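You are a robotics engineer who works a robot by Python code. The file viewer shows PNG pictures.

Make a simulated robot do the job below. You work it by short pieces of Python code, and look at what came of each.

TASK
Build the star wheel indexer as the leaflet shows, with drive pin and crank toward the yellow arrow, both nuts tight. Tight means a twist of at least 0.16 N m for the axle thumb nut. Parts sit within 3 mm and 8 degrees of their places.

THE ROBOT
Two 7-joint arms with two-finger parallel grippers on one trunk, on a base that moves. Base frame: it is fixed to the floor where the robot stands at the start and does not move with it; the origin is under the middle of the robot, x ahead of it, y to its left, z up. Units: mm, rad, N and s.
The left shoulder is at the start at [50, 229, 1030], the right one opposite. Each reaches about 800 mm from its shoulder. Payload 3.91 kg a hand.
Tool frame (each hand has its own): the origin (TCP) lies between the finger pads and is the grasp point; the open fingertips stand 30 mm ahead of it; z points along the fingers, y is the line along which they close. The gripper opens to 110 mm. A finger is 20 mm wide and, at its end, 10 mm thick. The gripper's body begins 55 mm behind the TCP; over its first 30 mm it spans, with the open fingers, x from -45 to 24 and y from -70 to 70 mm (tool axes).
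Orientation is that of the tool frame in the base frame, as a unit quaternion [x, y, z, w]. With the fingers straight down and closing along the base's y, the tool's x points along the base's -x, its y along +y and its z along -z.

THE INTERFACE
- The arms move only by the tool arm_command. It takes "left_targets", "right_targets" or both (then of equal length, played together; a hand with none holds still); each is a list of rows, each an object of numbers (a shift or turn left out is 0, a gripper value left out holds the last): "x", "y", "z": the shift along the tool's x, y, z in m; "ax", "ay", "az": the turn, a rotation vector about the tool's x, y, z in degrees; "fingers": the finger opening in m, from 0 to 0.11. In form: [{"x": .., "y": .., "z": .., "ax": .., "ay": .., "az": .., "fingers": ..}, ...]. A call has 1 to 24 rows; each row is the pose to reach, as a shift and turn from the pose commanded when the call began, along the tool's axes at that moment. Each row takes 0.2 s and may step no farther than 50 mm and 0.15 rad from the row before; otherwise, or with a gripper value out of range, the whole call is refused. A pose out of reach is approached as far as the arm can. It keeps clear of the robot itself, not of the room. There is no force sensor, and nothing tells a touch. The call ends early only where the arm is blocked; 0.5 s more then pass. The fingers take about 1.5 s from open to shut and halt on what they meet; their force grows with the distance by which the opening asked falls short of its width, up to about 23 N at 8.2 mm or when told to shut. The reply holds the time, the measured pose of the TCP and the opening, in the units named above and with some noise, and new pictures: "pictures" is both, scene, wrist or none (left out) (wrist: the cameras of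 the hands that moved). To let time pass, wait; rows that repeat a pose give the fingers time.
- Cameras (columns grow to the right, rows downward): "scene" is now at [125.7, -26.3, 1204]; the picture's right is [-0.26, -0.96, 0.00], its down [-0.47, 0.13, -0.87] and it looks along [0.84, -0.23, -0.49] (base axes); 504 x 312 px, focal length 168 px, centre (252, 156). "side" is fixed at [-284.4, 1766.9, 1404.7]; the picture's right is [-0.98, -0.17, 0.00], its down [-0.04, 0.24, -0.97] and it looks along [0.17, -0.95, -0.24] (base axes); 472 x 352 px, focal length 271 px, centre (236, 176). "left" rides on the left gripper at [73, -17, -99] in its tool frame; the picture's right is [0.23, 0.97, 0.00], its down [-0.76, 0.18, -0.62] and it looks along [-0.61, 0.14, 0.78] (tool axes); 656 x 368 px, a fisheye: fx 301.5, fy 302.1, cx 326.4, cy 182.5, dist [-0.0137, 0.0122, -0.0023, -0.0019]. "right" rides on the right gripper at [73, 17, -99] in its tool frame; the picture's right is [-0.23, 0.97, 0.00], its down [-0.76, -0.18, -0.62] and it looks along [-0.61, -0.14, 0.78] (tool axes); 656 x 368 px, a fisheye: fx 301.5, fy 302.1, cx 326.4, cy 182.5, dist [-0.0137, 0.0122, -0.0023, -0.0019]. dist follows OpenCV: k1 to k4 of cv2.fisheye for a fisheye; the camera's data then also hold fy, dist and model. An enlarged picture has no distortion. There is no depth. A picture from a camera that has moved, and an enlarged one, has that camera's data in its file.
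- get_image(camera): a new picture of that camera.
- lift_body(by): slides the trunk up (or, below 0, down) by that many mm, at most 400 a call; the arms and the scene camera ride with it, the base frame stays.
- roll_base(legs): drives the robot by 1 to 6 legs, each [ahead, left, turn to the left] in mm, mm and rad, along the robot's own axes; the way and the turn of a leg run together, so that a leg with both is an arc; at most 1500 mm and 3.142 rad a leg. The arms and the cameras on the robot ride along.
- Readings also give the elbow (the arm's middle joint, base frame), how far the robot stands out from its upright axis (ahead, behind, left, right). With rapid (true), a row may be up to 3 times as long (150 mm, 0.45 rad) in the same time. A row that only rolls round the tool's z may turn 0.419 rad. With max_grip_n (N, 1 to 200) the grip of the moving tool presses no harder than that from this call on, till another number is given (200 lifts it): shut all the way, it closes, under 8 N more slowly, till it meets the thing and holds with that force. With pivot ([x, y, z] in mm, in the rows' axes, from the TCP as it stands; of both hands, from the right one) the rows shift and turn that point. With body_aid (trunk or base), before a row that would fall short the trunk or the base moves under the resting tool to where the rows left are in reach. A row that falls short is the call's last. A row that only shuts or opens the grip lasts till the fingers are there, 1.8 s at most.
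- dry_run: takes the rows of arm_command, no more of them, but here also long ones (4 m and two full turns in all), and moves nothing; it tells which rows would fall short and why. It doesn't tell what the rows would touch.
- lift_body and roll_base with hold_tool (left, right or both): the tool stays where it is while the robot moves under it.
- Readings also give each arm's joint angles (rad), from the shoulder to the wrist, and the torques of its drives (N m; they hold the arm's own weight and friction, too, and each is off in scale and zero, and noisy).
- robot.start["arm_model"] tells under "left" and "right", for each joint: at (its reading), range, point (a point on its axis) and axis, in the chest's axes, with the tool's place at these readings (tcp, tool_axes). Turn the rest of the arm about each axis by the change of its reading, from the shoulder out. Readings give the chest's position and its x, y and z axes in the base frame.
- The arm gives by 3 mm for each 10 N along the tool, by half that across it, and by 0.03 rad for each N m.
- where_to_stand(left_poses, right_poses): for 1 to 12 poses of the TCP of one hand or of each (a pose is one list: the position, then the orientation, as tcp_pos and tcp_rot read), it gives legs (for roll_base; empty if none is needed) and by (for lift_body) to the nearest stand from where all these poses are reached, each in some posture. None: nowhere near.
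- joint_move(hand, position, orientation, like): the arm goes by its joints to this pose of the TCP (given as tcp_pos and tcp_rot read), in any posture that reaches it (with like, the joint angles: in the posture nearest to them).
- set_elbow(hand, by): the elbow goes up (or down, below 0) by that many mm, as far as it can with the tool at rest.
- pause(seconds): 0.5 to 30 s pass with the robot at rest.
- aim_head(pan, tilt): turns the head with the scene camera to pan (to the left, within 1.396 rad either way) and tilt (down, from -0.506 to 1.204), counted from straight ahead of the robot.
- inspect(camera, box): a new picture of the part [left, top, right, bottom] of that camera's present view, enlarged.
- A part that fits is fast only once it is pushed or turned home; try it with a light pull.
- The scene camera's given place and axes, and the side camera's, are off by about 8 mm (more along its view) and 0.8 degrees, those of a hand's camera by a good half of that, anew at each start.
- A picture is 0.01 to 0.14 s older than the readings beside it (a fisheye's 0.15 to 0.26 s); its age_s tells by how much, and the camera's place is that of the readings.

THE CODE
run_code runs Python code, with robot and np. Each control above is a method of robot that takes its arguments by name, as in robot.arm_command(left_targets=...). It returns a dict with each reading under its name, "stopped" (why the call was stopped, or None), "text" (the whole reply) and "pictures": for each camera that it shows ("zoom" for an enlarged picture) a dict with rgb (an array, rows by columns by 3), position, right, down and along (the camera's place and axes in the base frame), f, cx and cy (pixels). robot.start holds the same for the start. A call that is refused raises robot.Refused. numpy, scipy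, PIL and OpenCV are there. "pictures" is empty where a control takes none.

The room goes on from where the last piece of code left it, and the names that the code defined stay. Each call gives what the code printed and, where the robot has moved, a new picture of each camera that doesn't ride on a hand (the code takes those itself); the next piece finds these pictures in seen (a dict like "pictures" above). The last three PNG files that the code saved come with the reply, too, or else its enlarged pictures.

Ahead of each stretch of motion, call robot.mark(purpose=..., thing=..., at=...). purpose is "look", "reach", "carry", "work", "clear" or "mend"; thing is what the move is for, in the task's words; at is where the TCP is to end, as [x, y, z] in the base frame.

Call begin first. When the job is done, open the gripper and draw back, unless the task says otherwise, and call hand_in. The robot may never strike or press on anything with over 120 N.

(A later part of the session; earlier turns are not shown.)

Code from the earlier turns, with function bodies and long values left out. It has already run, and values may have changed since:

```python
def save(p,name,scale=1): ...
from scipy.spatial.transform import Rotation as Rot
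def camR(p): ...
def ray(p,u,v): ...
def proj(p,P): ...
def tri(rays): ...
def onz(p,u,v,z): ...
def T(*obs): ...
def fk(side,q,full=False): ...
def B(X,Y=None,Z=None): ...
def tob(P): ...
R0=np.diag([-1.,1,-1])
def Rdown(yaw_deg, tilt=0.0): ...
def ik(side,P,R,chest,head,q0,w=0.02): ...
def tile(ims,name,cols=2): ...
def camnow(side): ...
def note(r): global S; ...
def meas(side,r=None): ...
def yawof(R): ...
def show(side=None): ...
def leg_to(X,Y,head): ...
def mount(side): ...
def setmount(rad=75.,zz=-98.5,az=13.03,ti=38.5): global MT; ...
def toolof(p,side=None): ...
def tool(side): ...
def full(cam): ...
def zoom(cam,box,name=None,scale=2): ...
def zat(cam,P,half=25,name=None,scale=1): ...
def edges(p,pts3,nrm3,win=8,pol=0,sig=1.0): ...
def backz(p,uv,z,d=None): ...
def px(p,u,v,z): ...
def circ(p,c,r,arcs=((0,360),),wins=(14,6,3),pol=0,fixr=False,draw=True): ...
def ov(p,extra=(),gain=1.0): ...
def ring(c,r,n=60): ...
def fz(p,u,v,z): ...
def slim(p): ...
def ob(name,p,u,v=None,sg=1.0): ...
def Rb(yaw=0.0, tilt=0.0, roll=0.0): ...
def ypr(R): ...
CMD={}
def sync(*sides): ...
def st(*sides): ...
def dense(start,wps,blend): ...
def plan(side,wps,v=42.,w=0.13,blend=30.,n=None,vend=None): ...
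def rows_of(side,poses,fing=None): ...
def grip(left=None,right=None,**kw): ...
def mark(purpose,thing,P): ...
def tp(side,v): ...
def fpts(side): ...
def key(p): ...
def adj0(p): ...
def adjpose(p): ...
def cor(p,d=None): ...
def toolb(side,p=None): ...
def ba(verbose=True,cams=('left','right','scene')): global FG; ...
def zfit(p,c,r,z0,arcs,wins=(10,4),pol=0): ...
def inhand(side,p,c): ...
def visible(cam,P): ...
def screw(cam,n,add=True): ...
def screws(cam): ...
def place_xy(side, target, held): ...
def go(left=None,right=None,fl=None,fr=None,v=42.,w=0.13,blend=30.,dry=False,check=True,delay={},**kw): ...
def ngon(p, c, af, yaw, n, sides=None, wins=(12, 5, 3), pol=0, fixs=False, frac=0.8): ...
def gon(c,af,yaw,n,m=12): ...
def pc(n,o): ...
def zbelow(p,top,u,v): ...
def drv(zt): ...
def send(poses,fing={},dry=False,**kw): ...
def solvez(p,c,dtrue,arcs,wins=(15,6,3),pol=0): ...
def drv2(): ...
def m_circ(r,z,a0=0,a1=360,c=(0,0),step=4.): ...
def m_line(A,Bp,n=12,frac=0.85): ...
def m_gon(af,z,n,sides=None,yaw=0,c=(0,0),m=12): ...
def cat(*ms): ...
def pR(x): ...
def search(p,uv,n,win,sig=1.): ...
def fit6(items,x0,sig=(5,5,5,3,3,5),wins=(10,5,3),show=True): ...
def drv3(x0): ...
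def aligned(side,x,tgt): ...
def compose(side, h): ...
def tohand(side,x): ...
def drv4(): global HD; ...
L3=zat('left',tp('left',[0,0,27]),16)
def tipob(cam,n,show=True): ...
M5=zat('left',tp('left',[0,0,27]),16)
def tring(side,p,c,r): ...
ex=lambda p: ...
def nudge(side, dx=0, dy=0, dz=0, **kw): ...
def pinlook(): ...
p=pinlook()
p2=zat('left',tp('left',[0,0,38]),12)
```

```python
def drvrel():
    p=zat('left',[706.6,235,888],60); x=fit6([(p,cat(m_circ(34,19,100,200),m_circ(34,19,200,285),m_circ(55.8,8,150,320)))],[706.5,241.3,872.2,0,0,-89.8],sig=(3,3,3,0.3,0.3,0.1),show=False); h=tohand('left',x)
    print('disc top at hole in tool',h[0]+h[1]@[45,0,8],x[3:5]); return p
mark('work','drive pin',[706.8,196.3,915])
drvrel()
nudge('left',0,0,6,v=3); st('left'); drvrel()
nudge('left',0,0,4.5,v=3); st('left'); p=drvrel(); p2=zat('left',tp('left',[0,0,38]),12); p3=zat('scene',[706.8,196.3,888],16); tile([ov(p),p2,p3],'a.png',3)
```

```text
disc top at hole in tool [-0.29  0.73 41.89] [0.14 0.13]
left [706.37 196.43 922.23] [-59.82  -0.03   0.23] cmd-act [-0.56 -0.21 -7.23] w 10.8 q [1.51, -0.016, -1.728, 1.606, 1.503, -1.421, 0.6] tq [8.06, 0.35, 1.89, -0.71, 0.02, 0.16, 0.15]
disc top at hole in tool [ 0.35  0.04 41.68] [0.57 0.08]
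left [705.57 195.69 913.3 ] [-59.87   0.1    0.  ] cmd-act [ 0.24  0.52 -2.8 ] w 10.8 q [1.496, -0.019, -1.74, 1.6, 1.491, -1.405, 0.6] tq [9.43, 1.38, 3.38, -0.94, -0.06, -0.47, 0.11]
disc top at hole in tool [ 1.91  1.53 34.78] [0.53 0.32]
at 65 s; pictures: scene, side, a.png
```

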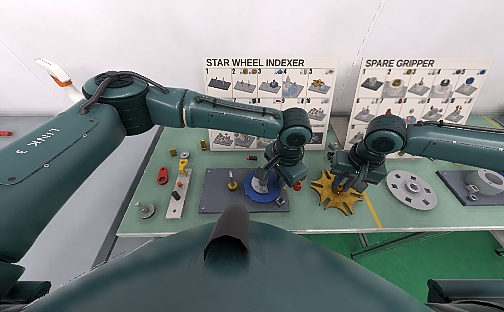

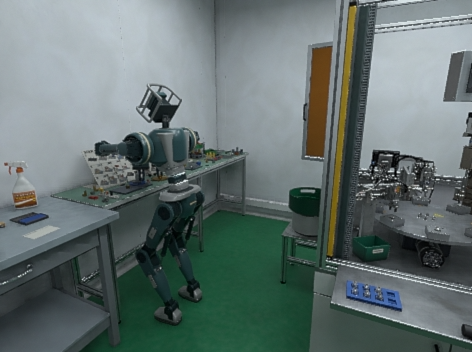

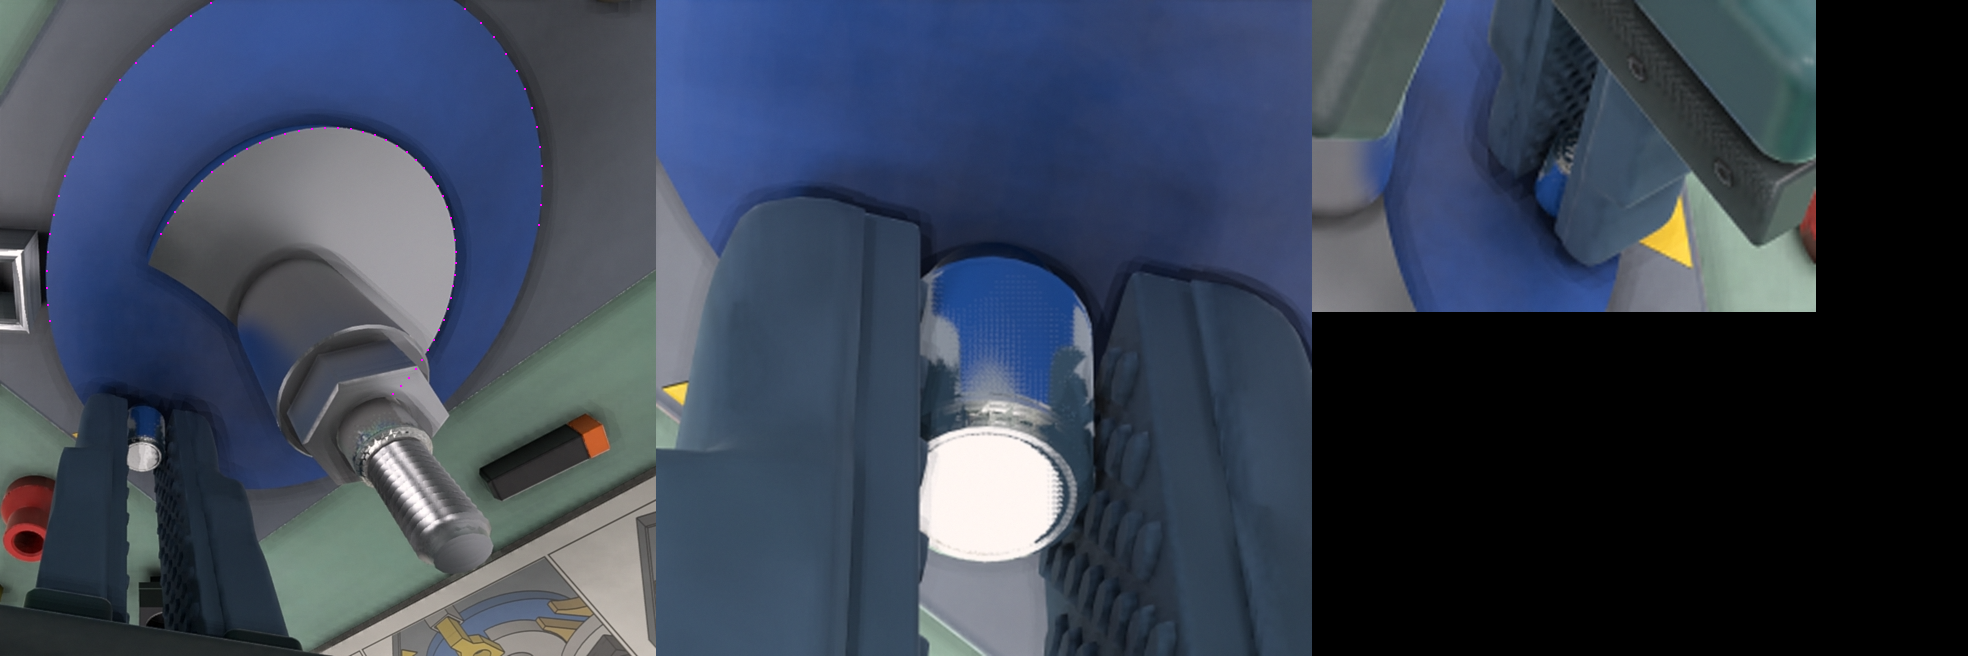

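```python
t2=tipob('left','ax2'); tipob('left','ax1')
p=zat('left',[706.6,235,888],60); x=fit6([(p,cat(m_circ(34,19,100,200),m_circ(34,19,200,285),m_circ(55.8,8,150,320)))],[706.5,241.3,872.2,0,0,-89.8],sig=(3,3,3,1,1,0.1),wins=(10,5,3,3))
p2=zat('left',tp('left',[0,0,27]),10)
x0=np.r_[tp('left',[0.6,0.1,35]),0,0,-60]; 
for tilt in (0,6):
    p2['ov']=[]
    P,R=toolb('left'); Rp=R@Rot.from_euler('y',tilt,degrees=True).as_matrix()@R0; x0=compose('left',(np.array([0.4,0.1,35.]),R.T@Rp))
    xp=fit6([(p2,cat(m_circ(4.8,14,-60,250),m_circ(6,0,150,260)))],x0,sig=(2,2,2,6,6,0.01),wins=(20,10,5,3)); print(tohand('left',xp)[0])
p3=zat('scene',[706.8,196.3,886],9)
tile([ov(p),ov(p2),p3],'a.png',3)
```

```text
left ax2 off [-1.17  1.2   0.  ] 6.31 0.61 False
pose [705.77 243.13 870.94   0.54   0.34 -89.8 ] ['0.09/0.82']
pose [703.67 198.35 883.61   6.22  -2.18 -59.87] ['0.48/0.58']
[ 3.3  -0.31 29.69]
pose [704.68 197.4  880.13   9.95   2.82 -59.87] ['0.41/0.60']
[ 1.98  0.08 33.17]
at 65 s; pictures: a.png
```

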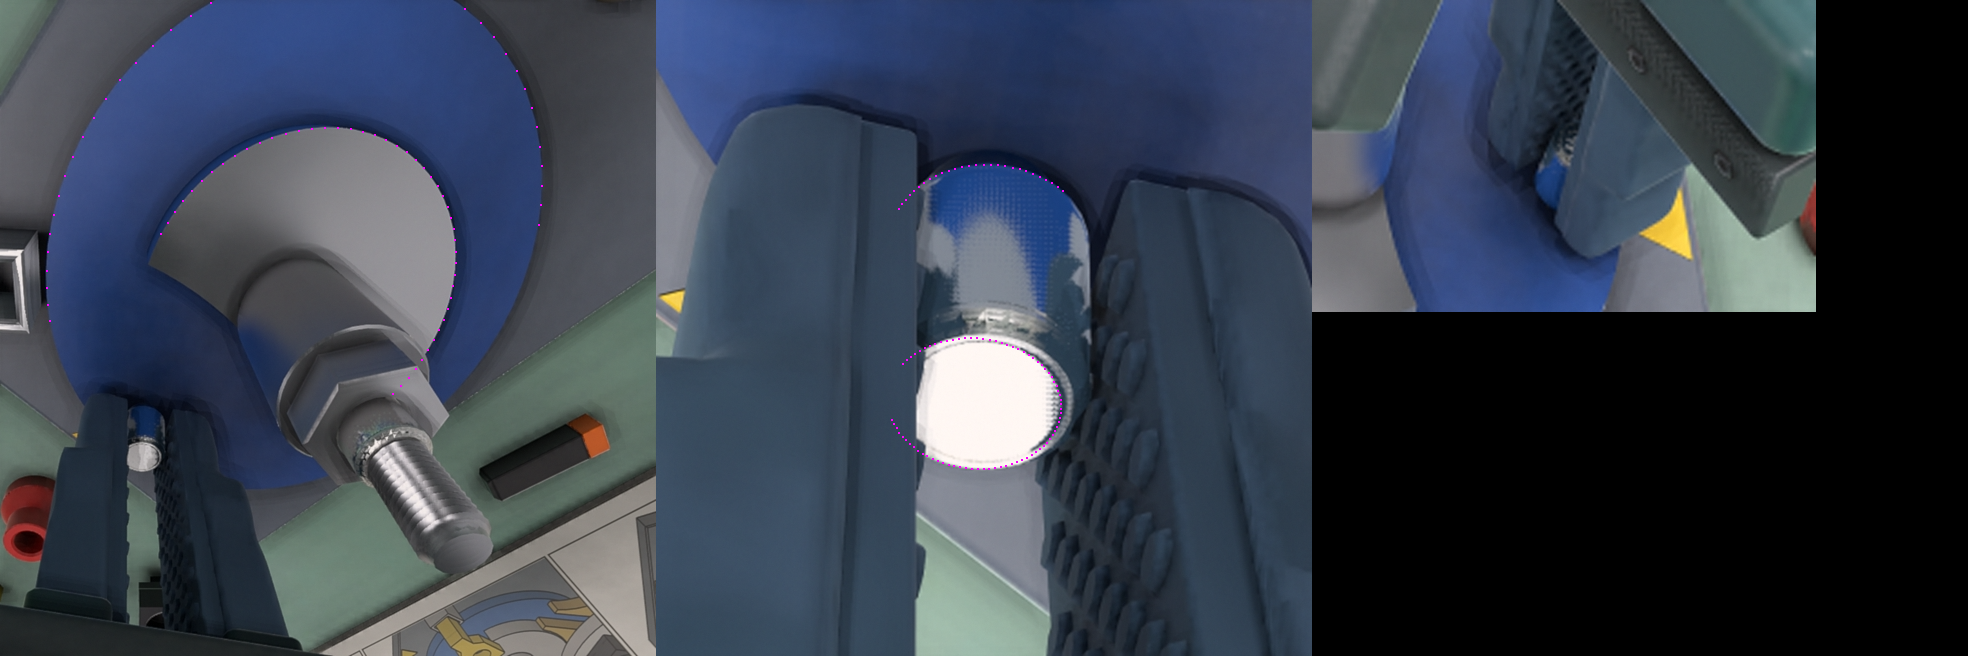

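```python
nudge('left',0,0,-3,v=3); st('left'); pa=zat('left',tp('left',[0,0,27]),10)
grip(left=24); st('left')
pb=zat('left',tp('left',[0,0,27]),10); p3=zat('scene',[706.8,196.3,886],9)
p=zat('left',[706.6,235,888],60); x=fit6([(p,cat(m_circ(34,19,100,200),m_circ(34,19,200,285),m_circ(55.8,8,150,320)))],[706.5,241.3,872.2,0,0,-89.8],sig=(3,3,3,1,1,0.1),wins=(10,5,3,3))
tile([pa,pb,p3],'a.png',3)
```

```text
left [705.85 195.72 913.61] [-59.88   0.05  -0.11] cmd-act [-0.04  0.5  -0.11] w 10.8 q [1.496, -0.019, -1.738, 1.599, 1.492, -1.407, 0.599] tq [11.59, 2.45, 5.3, -0.06, -0.05, -0.71, 0.2]
left [705.86 196.17 913.28] [-59.84   0.16  -0.08] cmd-act [-0.04  0.05  0.22] w 23.7 q [1.496, -0.014, -1.738, 1.606, 1.491, -1.407, 0.6] tq [11.86, 0.05, 6.03, -0.45, 0.17, -0.11, 0.14]
pose [706.03 241.93 871.99   0.29   0.23 -89.8 ] ['0.10/0.82']
at 66 s; pictures: scene, side, a.png
```

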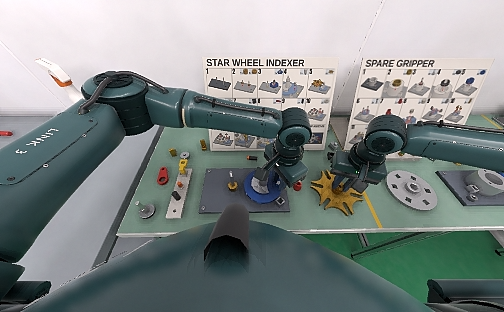

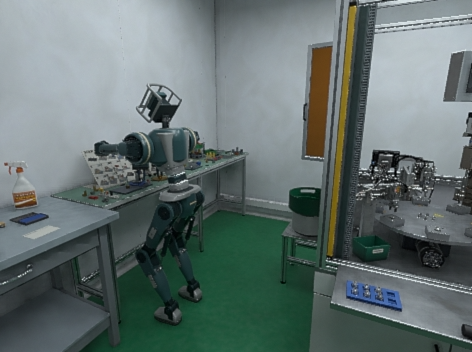

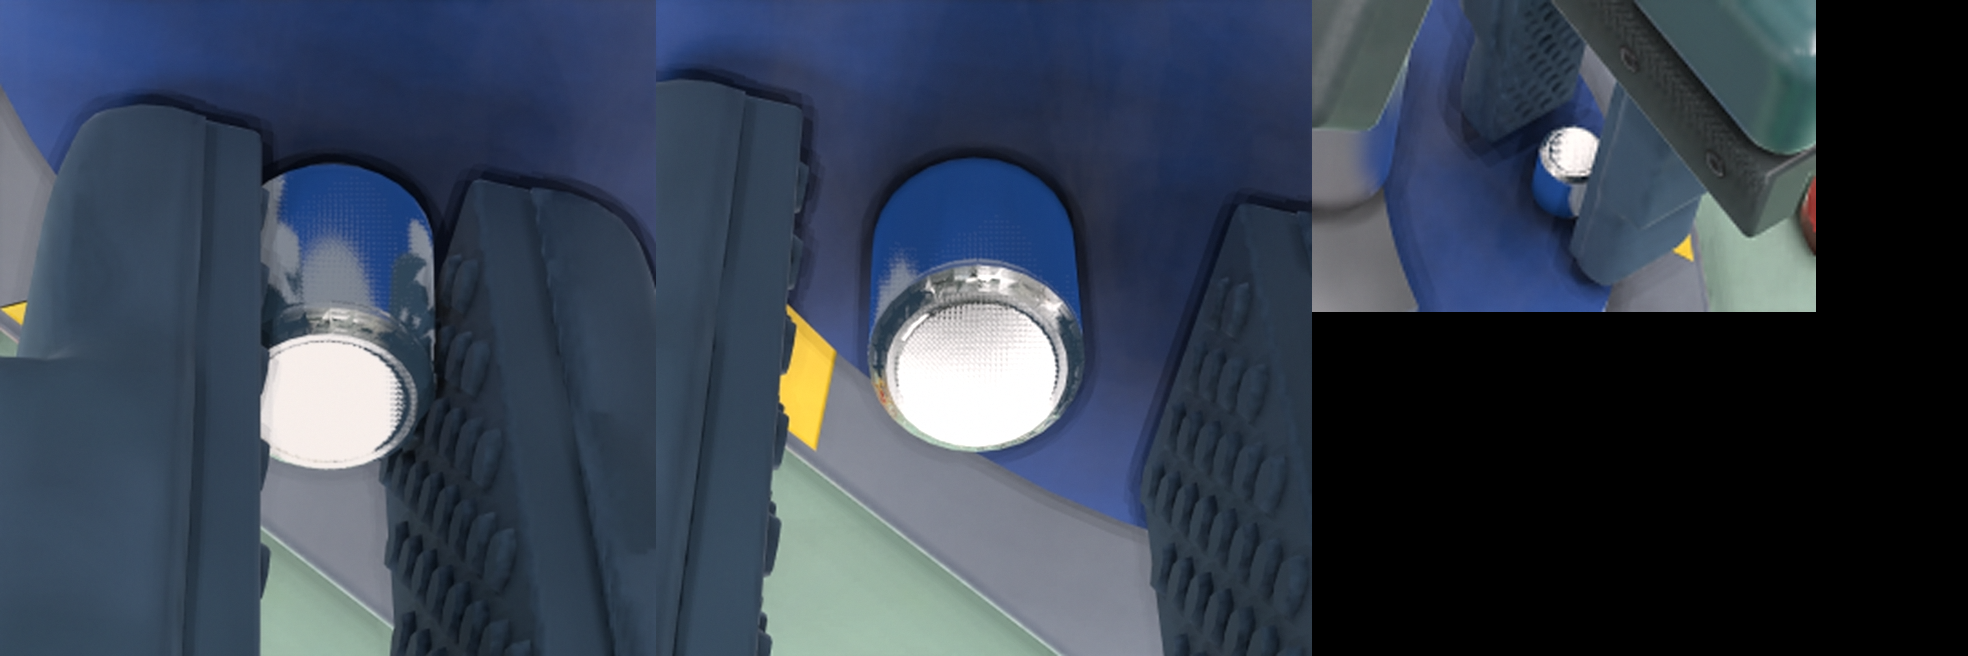

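```python
o=circ(pb,px(pb,321,374,894),4.8,wins=(8,4)); pc('pin top',o); h=inhand('left',pb,o['c']); print(h)
o2=circ(pb,[*o['c'][:2],880.2],5.95,arcs=((50,210),),wins=(15,6,3)); pc('foot',o2); print(inhand('left',pb,o2['c']))
def drvrel(show=True):
    p=zat('left',[706.6,235,888],60); x=fit6([(p,cat(m_circ(34,19,100,200),m_circ(34,19,200,285),m_circ(55.8,8,150,320)))],[706.5,241.3,872.2,0,0,-89.8],sig=(3,3,4,1,1,0.1),wins=(10,5,3,3),show=False); h=tohand('left',x)
    print('driver',x[:5],'disc top at hole in tool',h[0]+h[1]@[45,0,8]); return p
drvrel()
mark('work','drive pin',[706,196.5,917])
nudge('left',h[0]*0.8,h[1]*0.8,0,v=3); grip(left=0); st('left'); drvrel(); pc0=zat('left',tp('left',[0,0,27]),10); s0=zat('scene',[706.8,215,886],30)
nudge('left',0,0,-3,v=2); st('left'); drvrel(); pc1=zat('left',tp('left',[0,0,27]),10); s1=zat('scene',[706.8,215,886],30)
tile([pc0,pc1,s0,s1],'a.png')
```

```text
pin top [704.52 196.7  894.  ] d=9.50  mad=0.07 inl=0.82
[ 1.18 -0.86 19.28]
foot [704.24 197.09 880.2 ] d=11.88  mad=0.01 inl=1.00
[ 1.7  -0.88 33.08]
driver [706.03 241.93 871.98   0.29   0.23] disc top at hole in tool [ 0.54  0.72 33.53]
left [704.   197.89 914.12] [-59.87   0.13  -0.08] cmd-act [ 0.74 -1.2  -0.62] w 10.8 q [1.496, -0.009, -1.738, 1.613, 1.489, -1.405, 0.604] tq [11.28, 0.8, 5.84, -0.46, 0.0, -0.05, 0.16]
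driver [705.28 242.28 872.82   0.25   0.28] disc top at hole in tool [-1.22  0.99 33.51]
left [705.34 197.54 917.35] [-59.89   0.1   -0.03] cmd-act [-0.6  -0.85 -0.85] w 10.8 q [1.501, -0.009, -1.733, 1.614, 1.492, -1.41, 0.604] tq [11.9, 1.17, 6.26, 0.21, 0.15, -0.08, 0.21]
driver [706.51 242.44 873.28   0.25   0.26] disc top at hole in tool [-0.74  1.13 36.27]
at 69 s; pictures: scene, side, a.png
```

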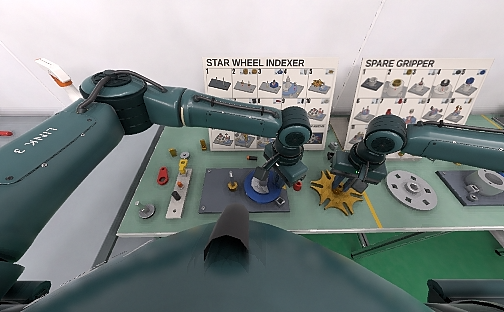

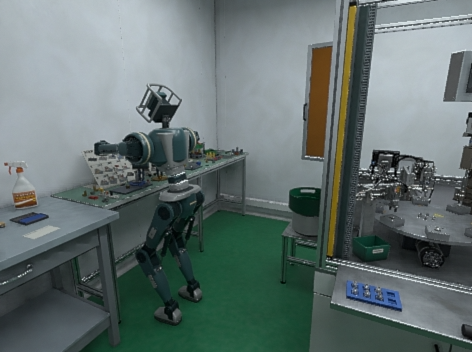

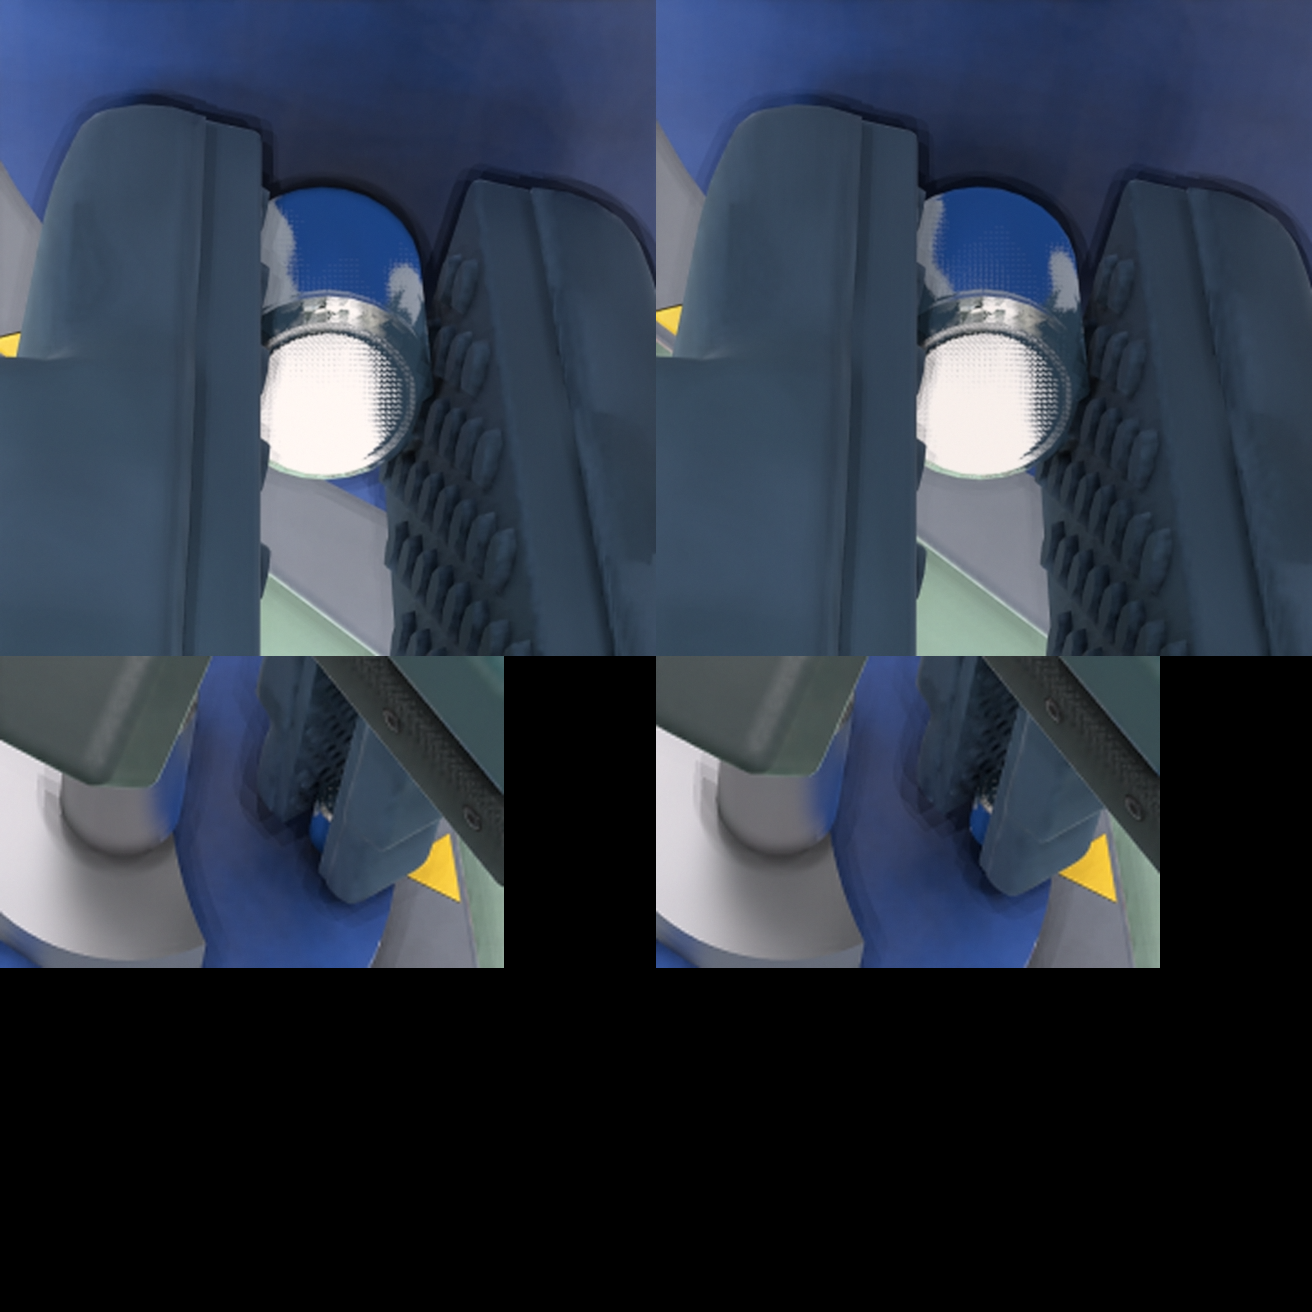

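```python
nudge('left',0,0,-7,v=4); st('left'); drvrel()
p=zat('left',tp('left',[0,0,36]),10); P,R=toolb('left')
o=circ(p,tp('left',[0,0.1,43.2]),4.23,arcs=((75,190),),wins=(14,6,3),fixr=True); print('hole in tool',inhand('left',p,o['c']),o['mad'],o['inl'])
o2=circ(p,tp('left',[0,0.1,33.5]),5.95,arcs=((90,200),),wins=(14,6,3),fixr=True); print('foot in tool',inhand('left',p,o2['c']),o2['mad'],o2['inl'])
print(visible('right',[706,196,885]))
save({'rgb':ov(p)[100:450,180:500]},'a.png',3)
```

```text
left [704.24 196.1  923.99] [-59.87   0.06  -0.03] cmd-act [ 0.5   0.59 -0.49] w 10.8 q [1.511, -0.012, -1.721, 1.616, 1.504, -1.422, 0.607] tq [10.98, 0.62, 6.24, -0.11, 0.07, 0.0, 0.13]
driver [705.73 242.26 872.25   0.31   0.32] disc top at hole in tool [ 0.17  2.04 43.99]
hole in tool [ 0.6   0.09 43.2 ] 0.04354961536219504 0.8205128205128205
foot in tool [-0.29 -0.14 33.5 ] 0.006405303750359526 0.7027027027027027
False
at 70 s; pictures: scene, side, a.png
```

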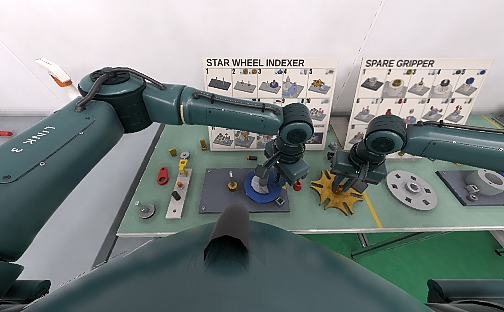

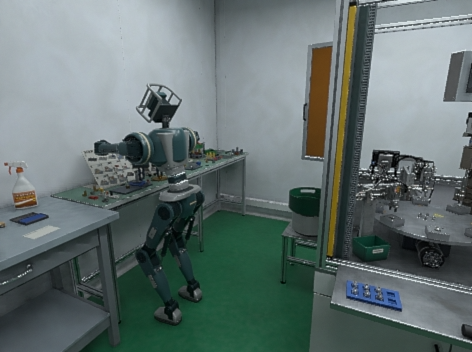

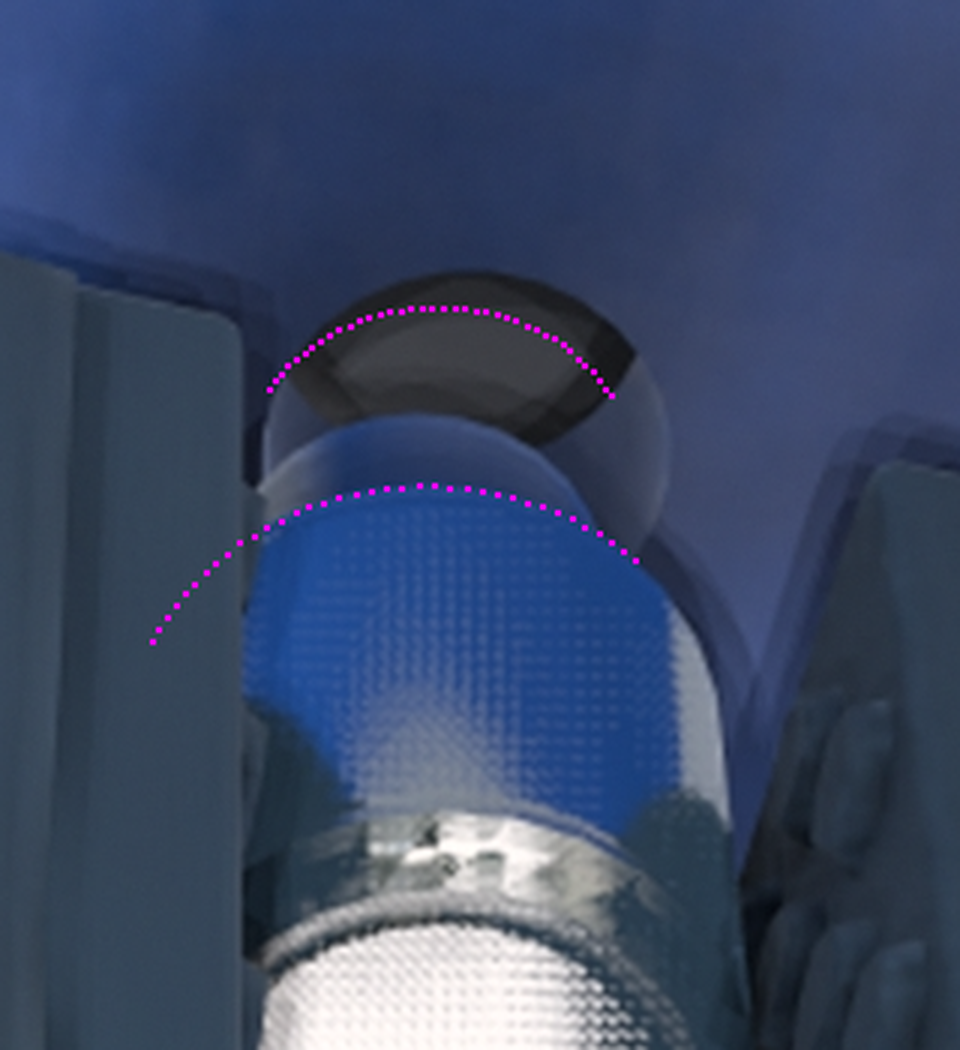

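```python
def drvz():
    p=zat('left',[706.6,235,888],60); x=fit6([(p,cat(m_circ(34,19,100,200),m_circ(34,19,200,285),m_circ(55.8,8,150,320)))],[706.0,242,872.2,.27,.27,-89.8],sig=(3,3,4,.02,.02,0.1),wins=(10,5,3,3),show=False); h=tohand('left',x); return (h[0]+h[1]@[45,0,8])[2]
def hole_t(guess):
    z=drvz(); p=zat('left',tp('left',[0,0,36]),10)
    o=circ(p,tp('left',[guess[0],guess[1],z]),4.23,arcs=((60,170),),wins=(9,5,3),fixr=True); h=inhand('left',p,o['c']); print('hole in tool',h,round(o['mad'],3),round(o['inl'],2)); return h,p
g=inhand('left',p,px(p,335.5,252,toolb('left')[0][2]-44)); print(g)
h,p=hole_t(g); foot=np.array([-0.29,-0.14])
o3=circ(p,tp('left',[-0.29,-0.14,39.5]),4.,arcs=((90,185),),wins=(14,6,3)); print('peg',inhand('left',p,o3['c']),2*o3['r'])
save({'rgb':ov(p)[100:450,180:500]},'b.png',2)
d=h[:2]-foot; nudge('left',d[0],d[1],2.0,v=2); st('left'); h,p=hole_t(foot); save({'rgb':ov(p)[100:450,180:500]},'a.png',2)
```

```text
[ 1.17  0.66 44.  ]
hole in tool [ 1.18  0.66 43.92] 0.011 0.97
peg [ 0.12 -0.3  39.5 ] 8.063737627166194
left [704.3  199.63 921.23] [-59.86   0.14  -0.04] cmd-act [ 0.39 -1.27  0.27] w 10.8 q [1.506, -0.003, -1.724, 1.625, 1.497, -1.419, 0.607] tq [11.86, 1.14, 5.82, -0.09, -0.03, -0.03, 0.18]
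hole in tool [-0.86 -0.11 41.05] 0.02 0.97
at 71 s; pictures: scene, side, b.png, a.png
```

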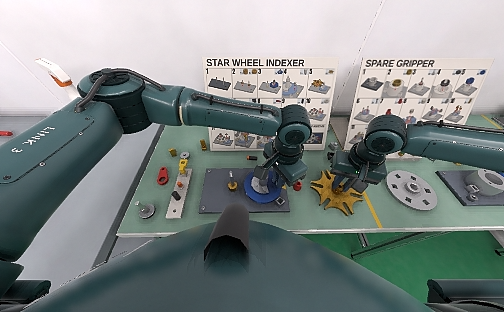

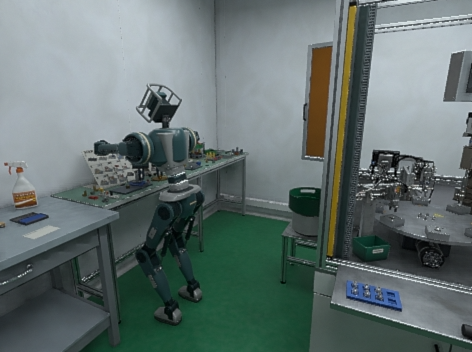

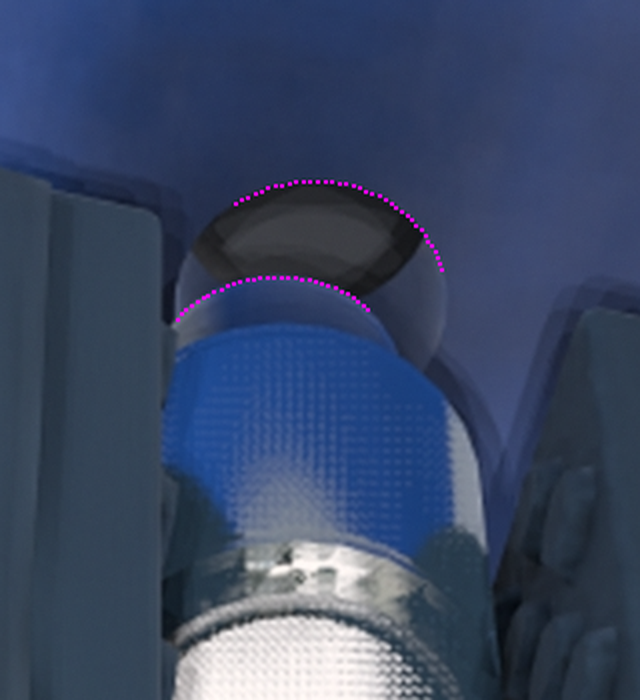

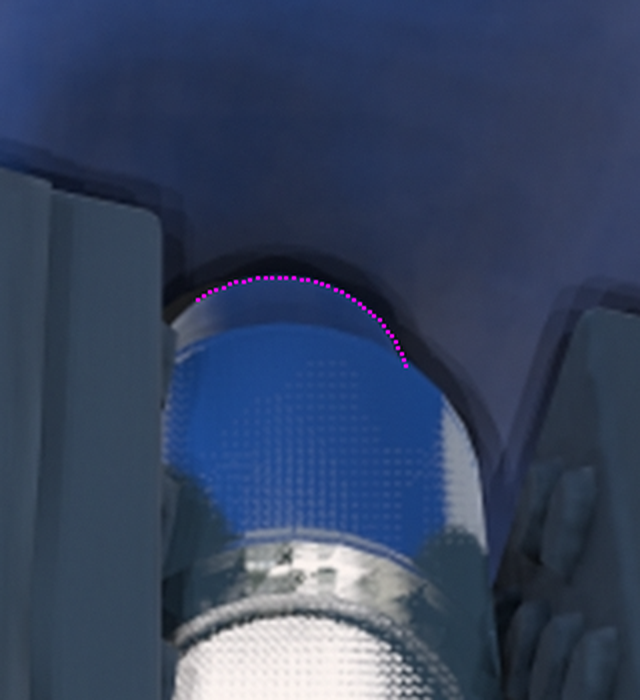

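```python
drvrel(); print(np.asarray(p['rgb'])[220:245:2,322].tolist())
im=np.asarray(p['rgb'])[190:290,250:410].astype(float); im=np.clip((im-10)*3.2,0,255).astype('uint8'); save({'rgb':im},'a.png',5)
```

```text
driver [705.74 243.21 872.42   0.22   0.24] disc top at hole in tool [-1.98  0.71 40.99]
[[35, 42, 64], [30, 37, 57], [28, 34, 52], [26, 31, 47], [16, 20, 32], [13, 16, 27], [12, 16, 25], [10, 13, 23], [9, 15, 29], [25, 40, 73], [40, 63, 112], [35, 58, 107], [36, 57, 104]]
at 71 s; pictures: a.png
```

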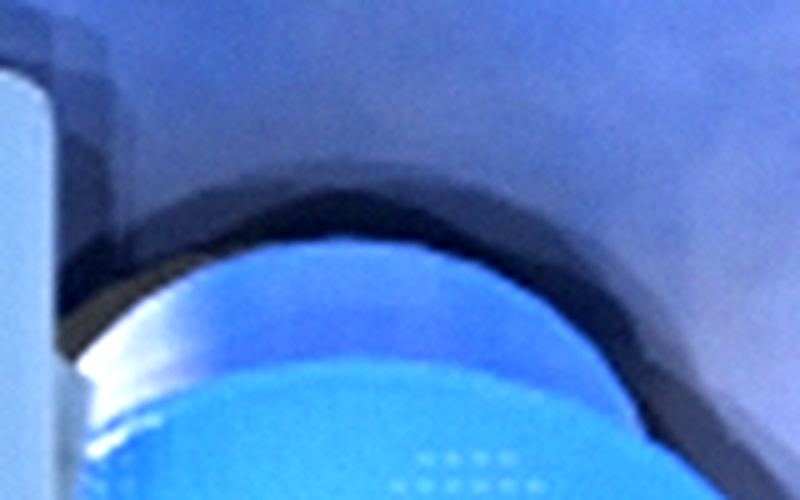

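```python
def path_t(side,pts,fing=None,**kw): # rows given as tool-frame offsets (dx,dy,dz[,az]) from the commanded pose
    P,R=CMD[side]; return send({side:[(P+R@np.array(q[:3],float),R@Rot.from_euler('z',q[3] if len(q)>3 else 0,degrees=True).as_matrix()) for q in pts]},{side:fing},**kw)
path_t('left',[(0,0,0.8),(-0.15,-0.12,1.4),(-0.35,-0.27,1.7),(-0.55,-0.43,2.0),(-0.7,-0.55,2.4)]); st('left'); drvrel()
p=zat('left',tp('left',[0,0,36]),10); im=np.asarray(p['rgb'])[190:290,250:410].astype(float); im=np.clip((im-10)*3.2,0,255).astype('uint8'); save({'rgb':im},'a.png',4)
```

```text
left [703.45 198.13 921.15] [-59.9    0.31  -0.07] cmd-act [ 1.12 -0.64 -2.05] w 10.8 q [1.503, -0.005, -1.726, 1.623, 1.494, -1.415, 0.607] tq [10.05, 1.75, 4.56, 0.3, 0.15, -0.28, 0.2]
driver [705.32 242.24 873.19   0.12   0.2 ] disc top at hole in tool [-1.6   1.38 40.06]
at 72 s; pictures: scene, side, a.png
```

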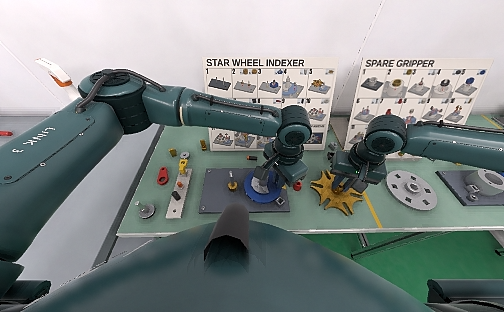

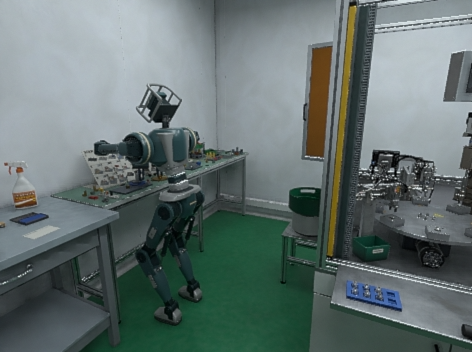

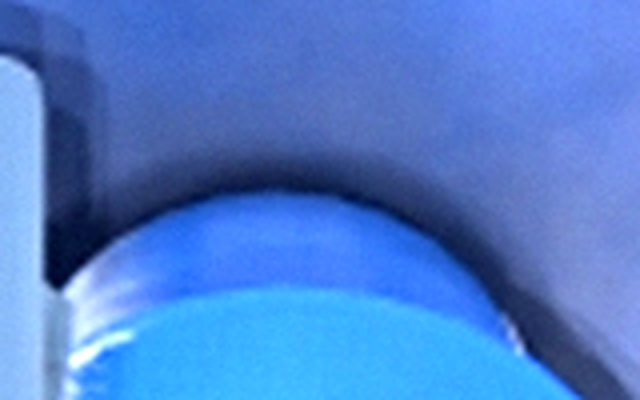

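```python
path_t('left',[(-0.15,0,0),(-0.3,0,0),(-0.45,0,0.1),(-0.6,0,0.2)]); st('left'); drvrel()
p=zat('left',tp('left',[0,0,36]),10); im=np.asarray(p['rgb'])[190:290,250:410].astype(float); im=np.clip((im-10)*3.2,0,255).astype('uint8'); save({'rgb':im},'a.png',4)
```

```text
left [704.62 197.48 918.42] [-59.9    0.13  -0.11] cmd-act [ 0.25 -0.51  0.48] w 10.8 q [1.501, -0.007, -1.73, 1.618, 1.492, -1.415, 0.604] tq [11.49, 1.1, 5.52, -0.3, -0.03, -0.14, 0.14]
driver [706.02 241.73 872.8    0.2    0.27] disc top at hole in tool [-1.38  1.06 37.79]
at 73 s; pictures: scene, side, a.png
```

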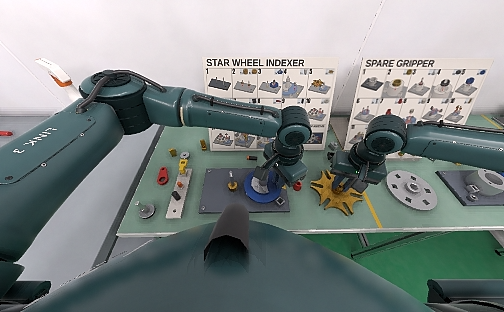

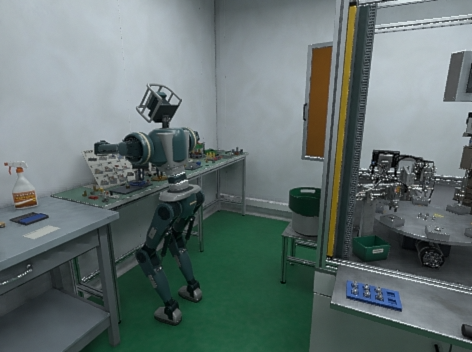

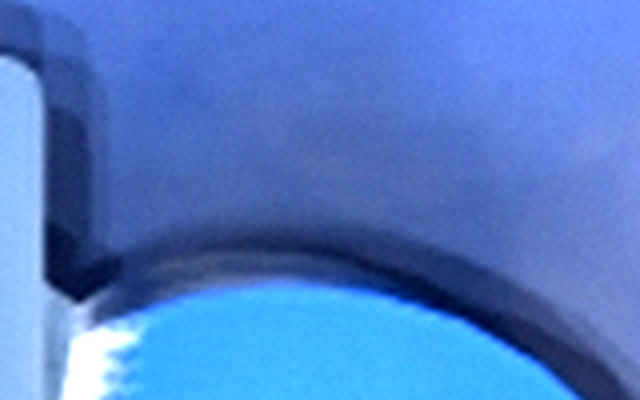

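```python
P=CMD['left'][0]
go(left=[(P+[1.7,-0.2,-3.5],None),(P+[1.7,-0.2,-11],None)],v=3,blend=1); st('left'); drvrel(); pc0=zat('left',tp('left',[0,0,27]),10)
nudge('left',0,0,-9.3,v=3); st('left'); drvrel(); pc1=zat('left',tp('left',[0,0,27]),10)
tile([pc0,pc1],'a.png')
```

```text
left [706.05 197.25 913.49] [-59.95   0.15   0.21] cmd-act [ 0.52 -0.48 -5.59] w 10.8 q [1.491, -0.012, -1.737, 1.604, 1.482, -1.41, 0.6] tq [8.07, 1.21, 2.8, -0.45, -0.13, 0.32, 0.22]
driver [706.32 242.1  872.62   0.76   0.19] disc top at hole in tool [-0.35  0.14 33.47]
left [706.44 197.77 916.88] [-59.92   0.19  -0.05] cmd-act [ 0.13 -1.01  0.32] w 10.8 q [1.496, -0.009, -1.728, 1.607, 1.489, -1.415, 0.599] tq [11.62, 1.23, 6.58, -0.01, 0.0, 0.09, 0.14]
driver [706.89 242.87 873.88   0.06   0.23] disc top at hole in tool [-0.13  0.63 35.04]
at 76 s; pictures: scene, side, a.png
```

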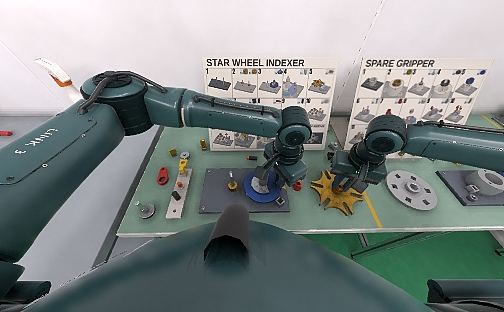

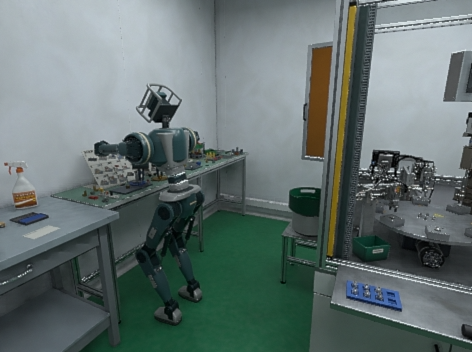

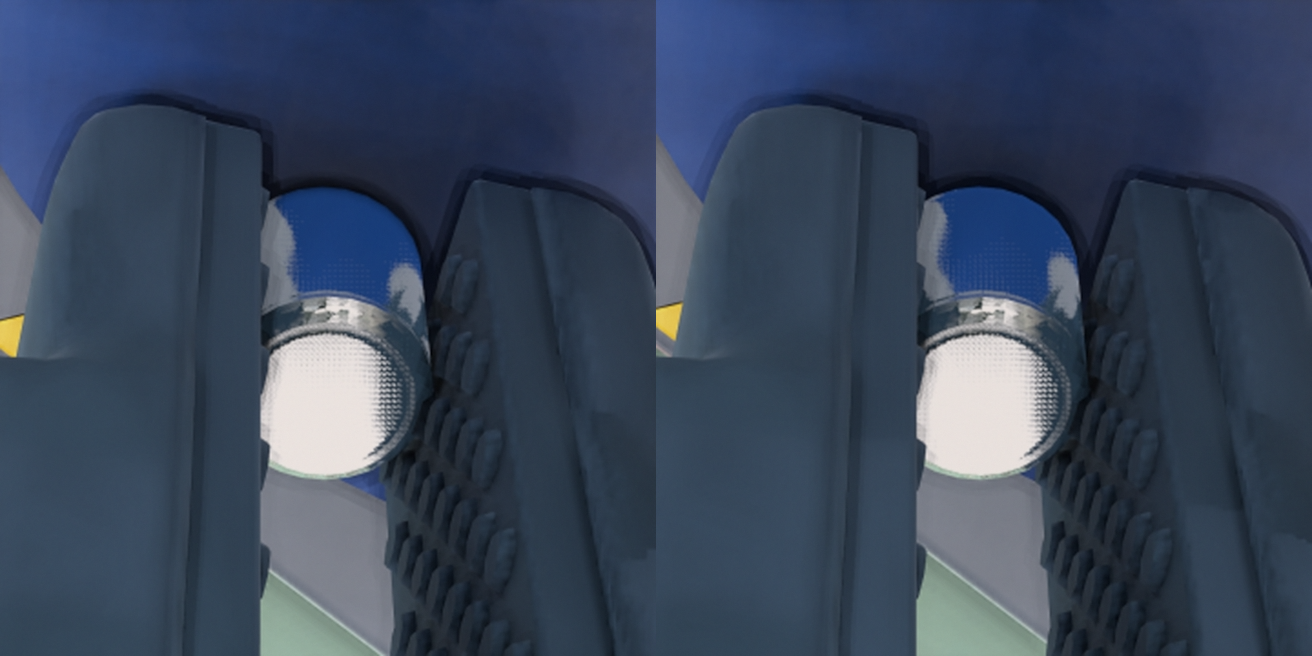

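```python
nudge('left',0,0,3.5,v=3); mark('clear','drive pin',[760,545,1030]); grip(left=26)
print(drvz()); pb=zat('left',tp('left',[0,0,27]),10); o=circ(pb,tp('left',[-0.3,0,19.5]),4.8,wins=(10,6,3)); pc('pin top',o)
sync(); PL=CMD['left'][0]; PR=CMD['right'][0]
# star model, in the frame of its underside; slot 0 along +x
def star_items(p_hub,p_wide):
    return [(p_hub,cat(m_circ(5.32,33.9),m_gon(20,33.9,6)))]
x0=[PR[0],PR[1],850,0,0,12]; ph=zat('right',tp('right',[0,0,25]),20); xs0=fit6(star_items(ph,None),x0,sig=(3,3,0.01,0.01,0.01,3),wins=(20,10,5,3)); HS=tohand('right',xs0); print(HS[0])
mark('carry','star wheel',[705.7,331.3,1012])
go(left=[([PL[0],PL[1],1035],Rb(-60)),([760,545,1030],Rb(0))],right=[([PR[0],PR[1],1045],Rb(-20)),([705.7,331.3,1045],Rb(-29.8)),([705.7,331.3,1014],Rb(-29.8))],delay={'right':4},blend=30,v=38); st()
N1=zat('right',tp('right',[0,0,46]),90); N2=zat('scene',[706,331,965],85); N3=zat('left',[706,331,950],80); tile([N1,N3,N2],'a.png',3)
```

```text
33.81526294148278
pin top [705.5  198.46 894.32] d=9.92  mad=0.01 inl=0.97
pose [696.91  15.45 850.    -0.    -0.    11.87] ['0.70/0.93']
[ 0.32  0.01 55.38]
left [ 761.68  544.24 1032.63] [ 0.   -0.04  0.11] cmd-act [-1.68  0.76 -2.63] w 25.7 q [1.717, 1.047, -1.6, 1.995, 1.677, -1.63, 0.963] tq [8.72, -0.2, 5.06, -0.79, -0.02, 0.09, 0.19]
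right [ 707.72  330.64 1012.18] [-30.09   0.45   0.02] cmd-act [-2.02  0.66  1.82] w 19.9 q [1.735, 0.152, -1.655, 1.796, 1.71, -1.482, 2.142] tq [13.81, 1.94, 10.24, -0.66, -0.14, -0.1, -0.07]
at 81 s; pictures: scene, side, a.png
```

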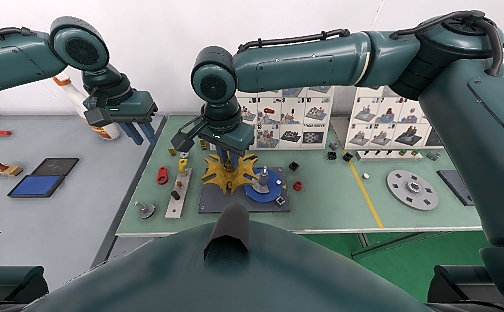

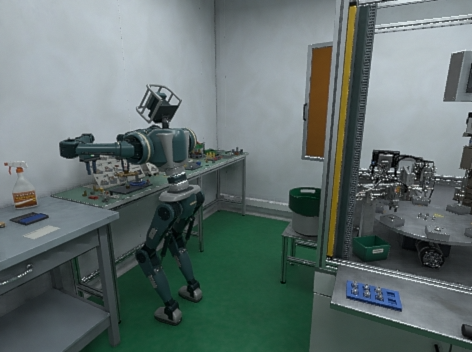

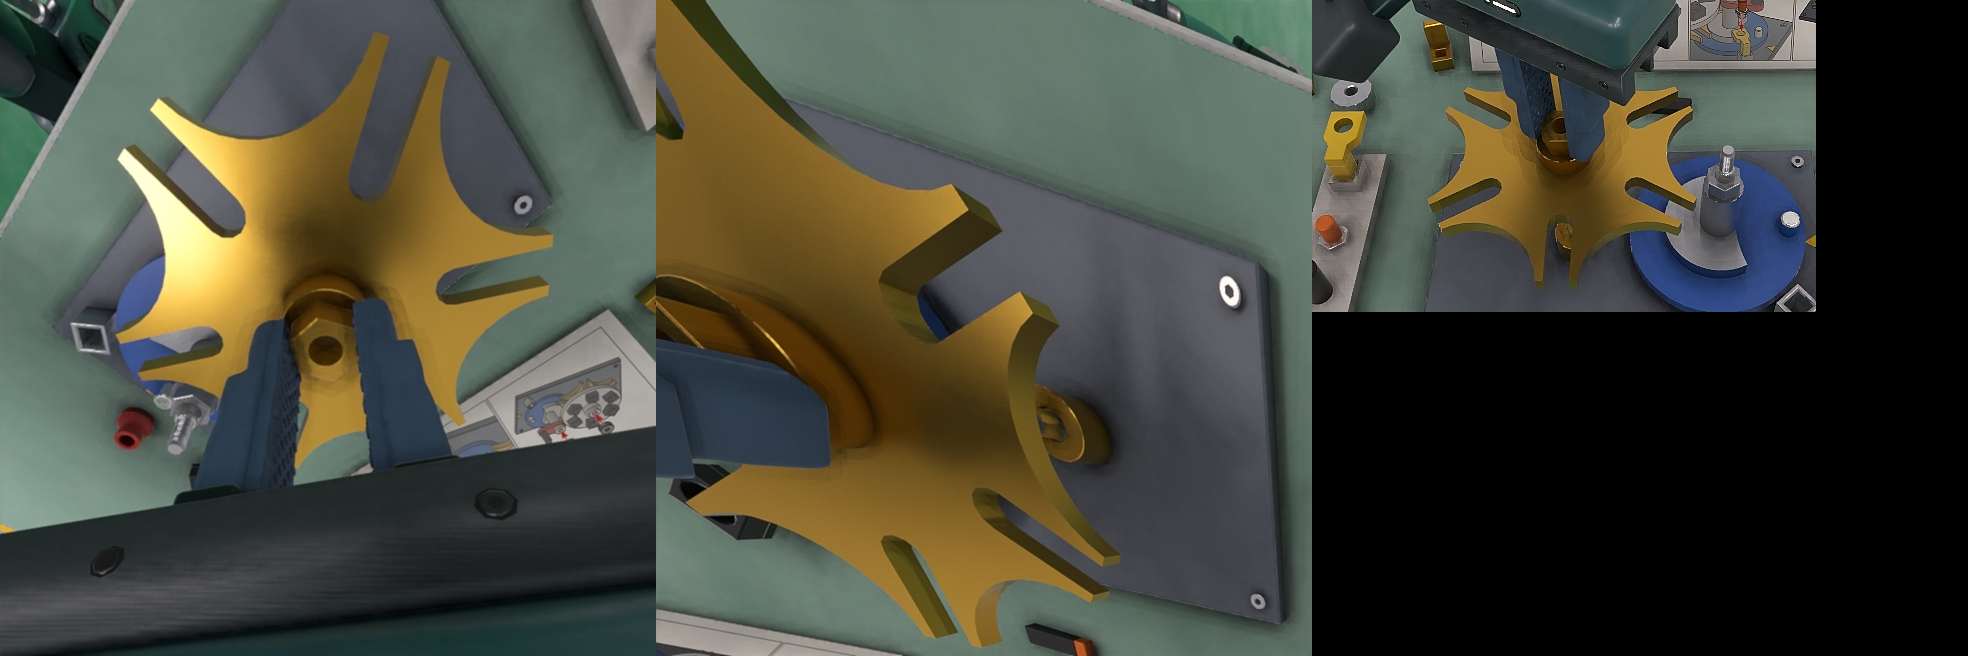

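```python
tipob('right','ax2'); screws('right'); screws('left'); screws('scene'); tipob('scene','ax2')
ba(['ax2']); st()
ph=zat('right',tp('right',[0,0,25]),20); xs=fit6(star_items(ph,None),compose('right',HS),sig=(1,1,0.01,0.01,0.01,3),wins=(8,5,3))
Rs=pR(xs)
for uv in ((375,33),(388,36),(436,57),(449,61),(162,98),(152,108),(128,146),(118,157),(552,235),(552,246),(548,282),(548,294),(370,198),(245,130),(465,218)):
    q=(px(N1,*uv,xs[2]+8)-xs[:3])@Rs; a=np.degrees(np.arctan2(q[1],q[0])); k=np.round(a/60)*60; q2=Rot.from_euler('z',-k,degrees=True).apply(q); print(uv,k,q2[:2],round(np.hypot(*q[:2]),1))
```

```text
right ax2 off [ 1.46 -0.89  0.  ] 6.01 1.0 True
right screwBR not found
right screwBL off [1.64 1.41] 1.95
left screwBL off [ 0.82 -0.37] 1.99
scene screwBR off [ 0.39 -0.31] 1.89
scene screwBL not found
scene screwFL off [0.15 0.26] 1.92
scene ax2 off [ 0.33 -0.11  0.  ] 5.95 1.0 True
left [-3.81  0.68  3.82  6.32 -4.68 -1.95] +- [0.18 0.22 0.38 1.32 1.05 0.69]
right [-0.84  5.43  3.6   6.46 -4.13  2.25] +- [0.23 0.24 0.39 1.41 1.28 0.8 ]
scene [ 8.87 -4.3  -2.15  5.11  8.51 -7.35] +- [0.68 0.83 0.62 1.64 1.26 1.  ]
finger [ 9.78  0.97 30.  ] rms 0.34 finger res 1.3 adj rms [0.84 0.76 0.93 0.41 0.44 0.32]
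  ax2 [706.61 241.33 968.1 ] +- [0.32 0.22 0.52] [0.3, 0.1, 0.3, 0.4, 0.2, 0.2, 0.5, 0.2]
left [ 761.33  544.48 1032.43] [-0.   -0.07  0.14] cmd-act [-1.33  0.52 -2.43] w 25.7 q [1.717, 1.047, -1.6, 1.995, 1.677, -1.63, 0.963] tq [8.72, -0.2, 5.06, -0.79, -0.02, 0.09, 0.19]
right [ 707.09  329.97 1010.62] [-30.14   0.43  -0.03] cmd-act [-1.39  1.33  3.38] w 19.9 q [1.735, 0.152, -1.655, 1.796, 1.71, -1.482, 2.142] tq [13.81, 1.94, 10.24, -0.66, -0.14, -0.1, -0.07]
pose [707.24 329.89 955.25  -0.08  -0.18  -0.62] ['0.69/0.92']
(375, 33) 120.0 [75.8 10.8] 76.6
(388, 36) 120.0 [76.22  7.49] 76.6
(436, 57) 120.0 [76.06 -5.79] 76.3
(449, 61) 120.0 [76.32 -9.33] 76.9
(162, 98) 180.0 [ 75.71 -10.27] 76.4
(152, 108) 180.0 [76.28 -6.43] 76.6
(128, 146) -180.0 [75.86  6.1 ] 76.1
(118, 157) -180.0 [76.33 10.59] 77.1
(552, 235) 60.0 [76.04 10.56] 76.8
(552, 246) 60.0 [76.36  6.99] 76.7
(548, 282) 60.0 [76.16 -5.18] 76.3
(548, 294) 60.0 [76.53 -9.62] 77.1
(370, 198) 120.0 [40.21 -1.57] 40.2
(245, 130) 180.0 [ 55.85 -21.07] 59.7
(465, 218) 60.0 [49.28 21.87] 53.9
at 81 s; pictures: 917_zoom.png, 920_zoom.png, 925_zoom.png
```

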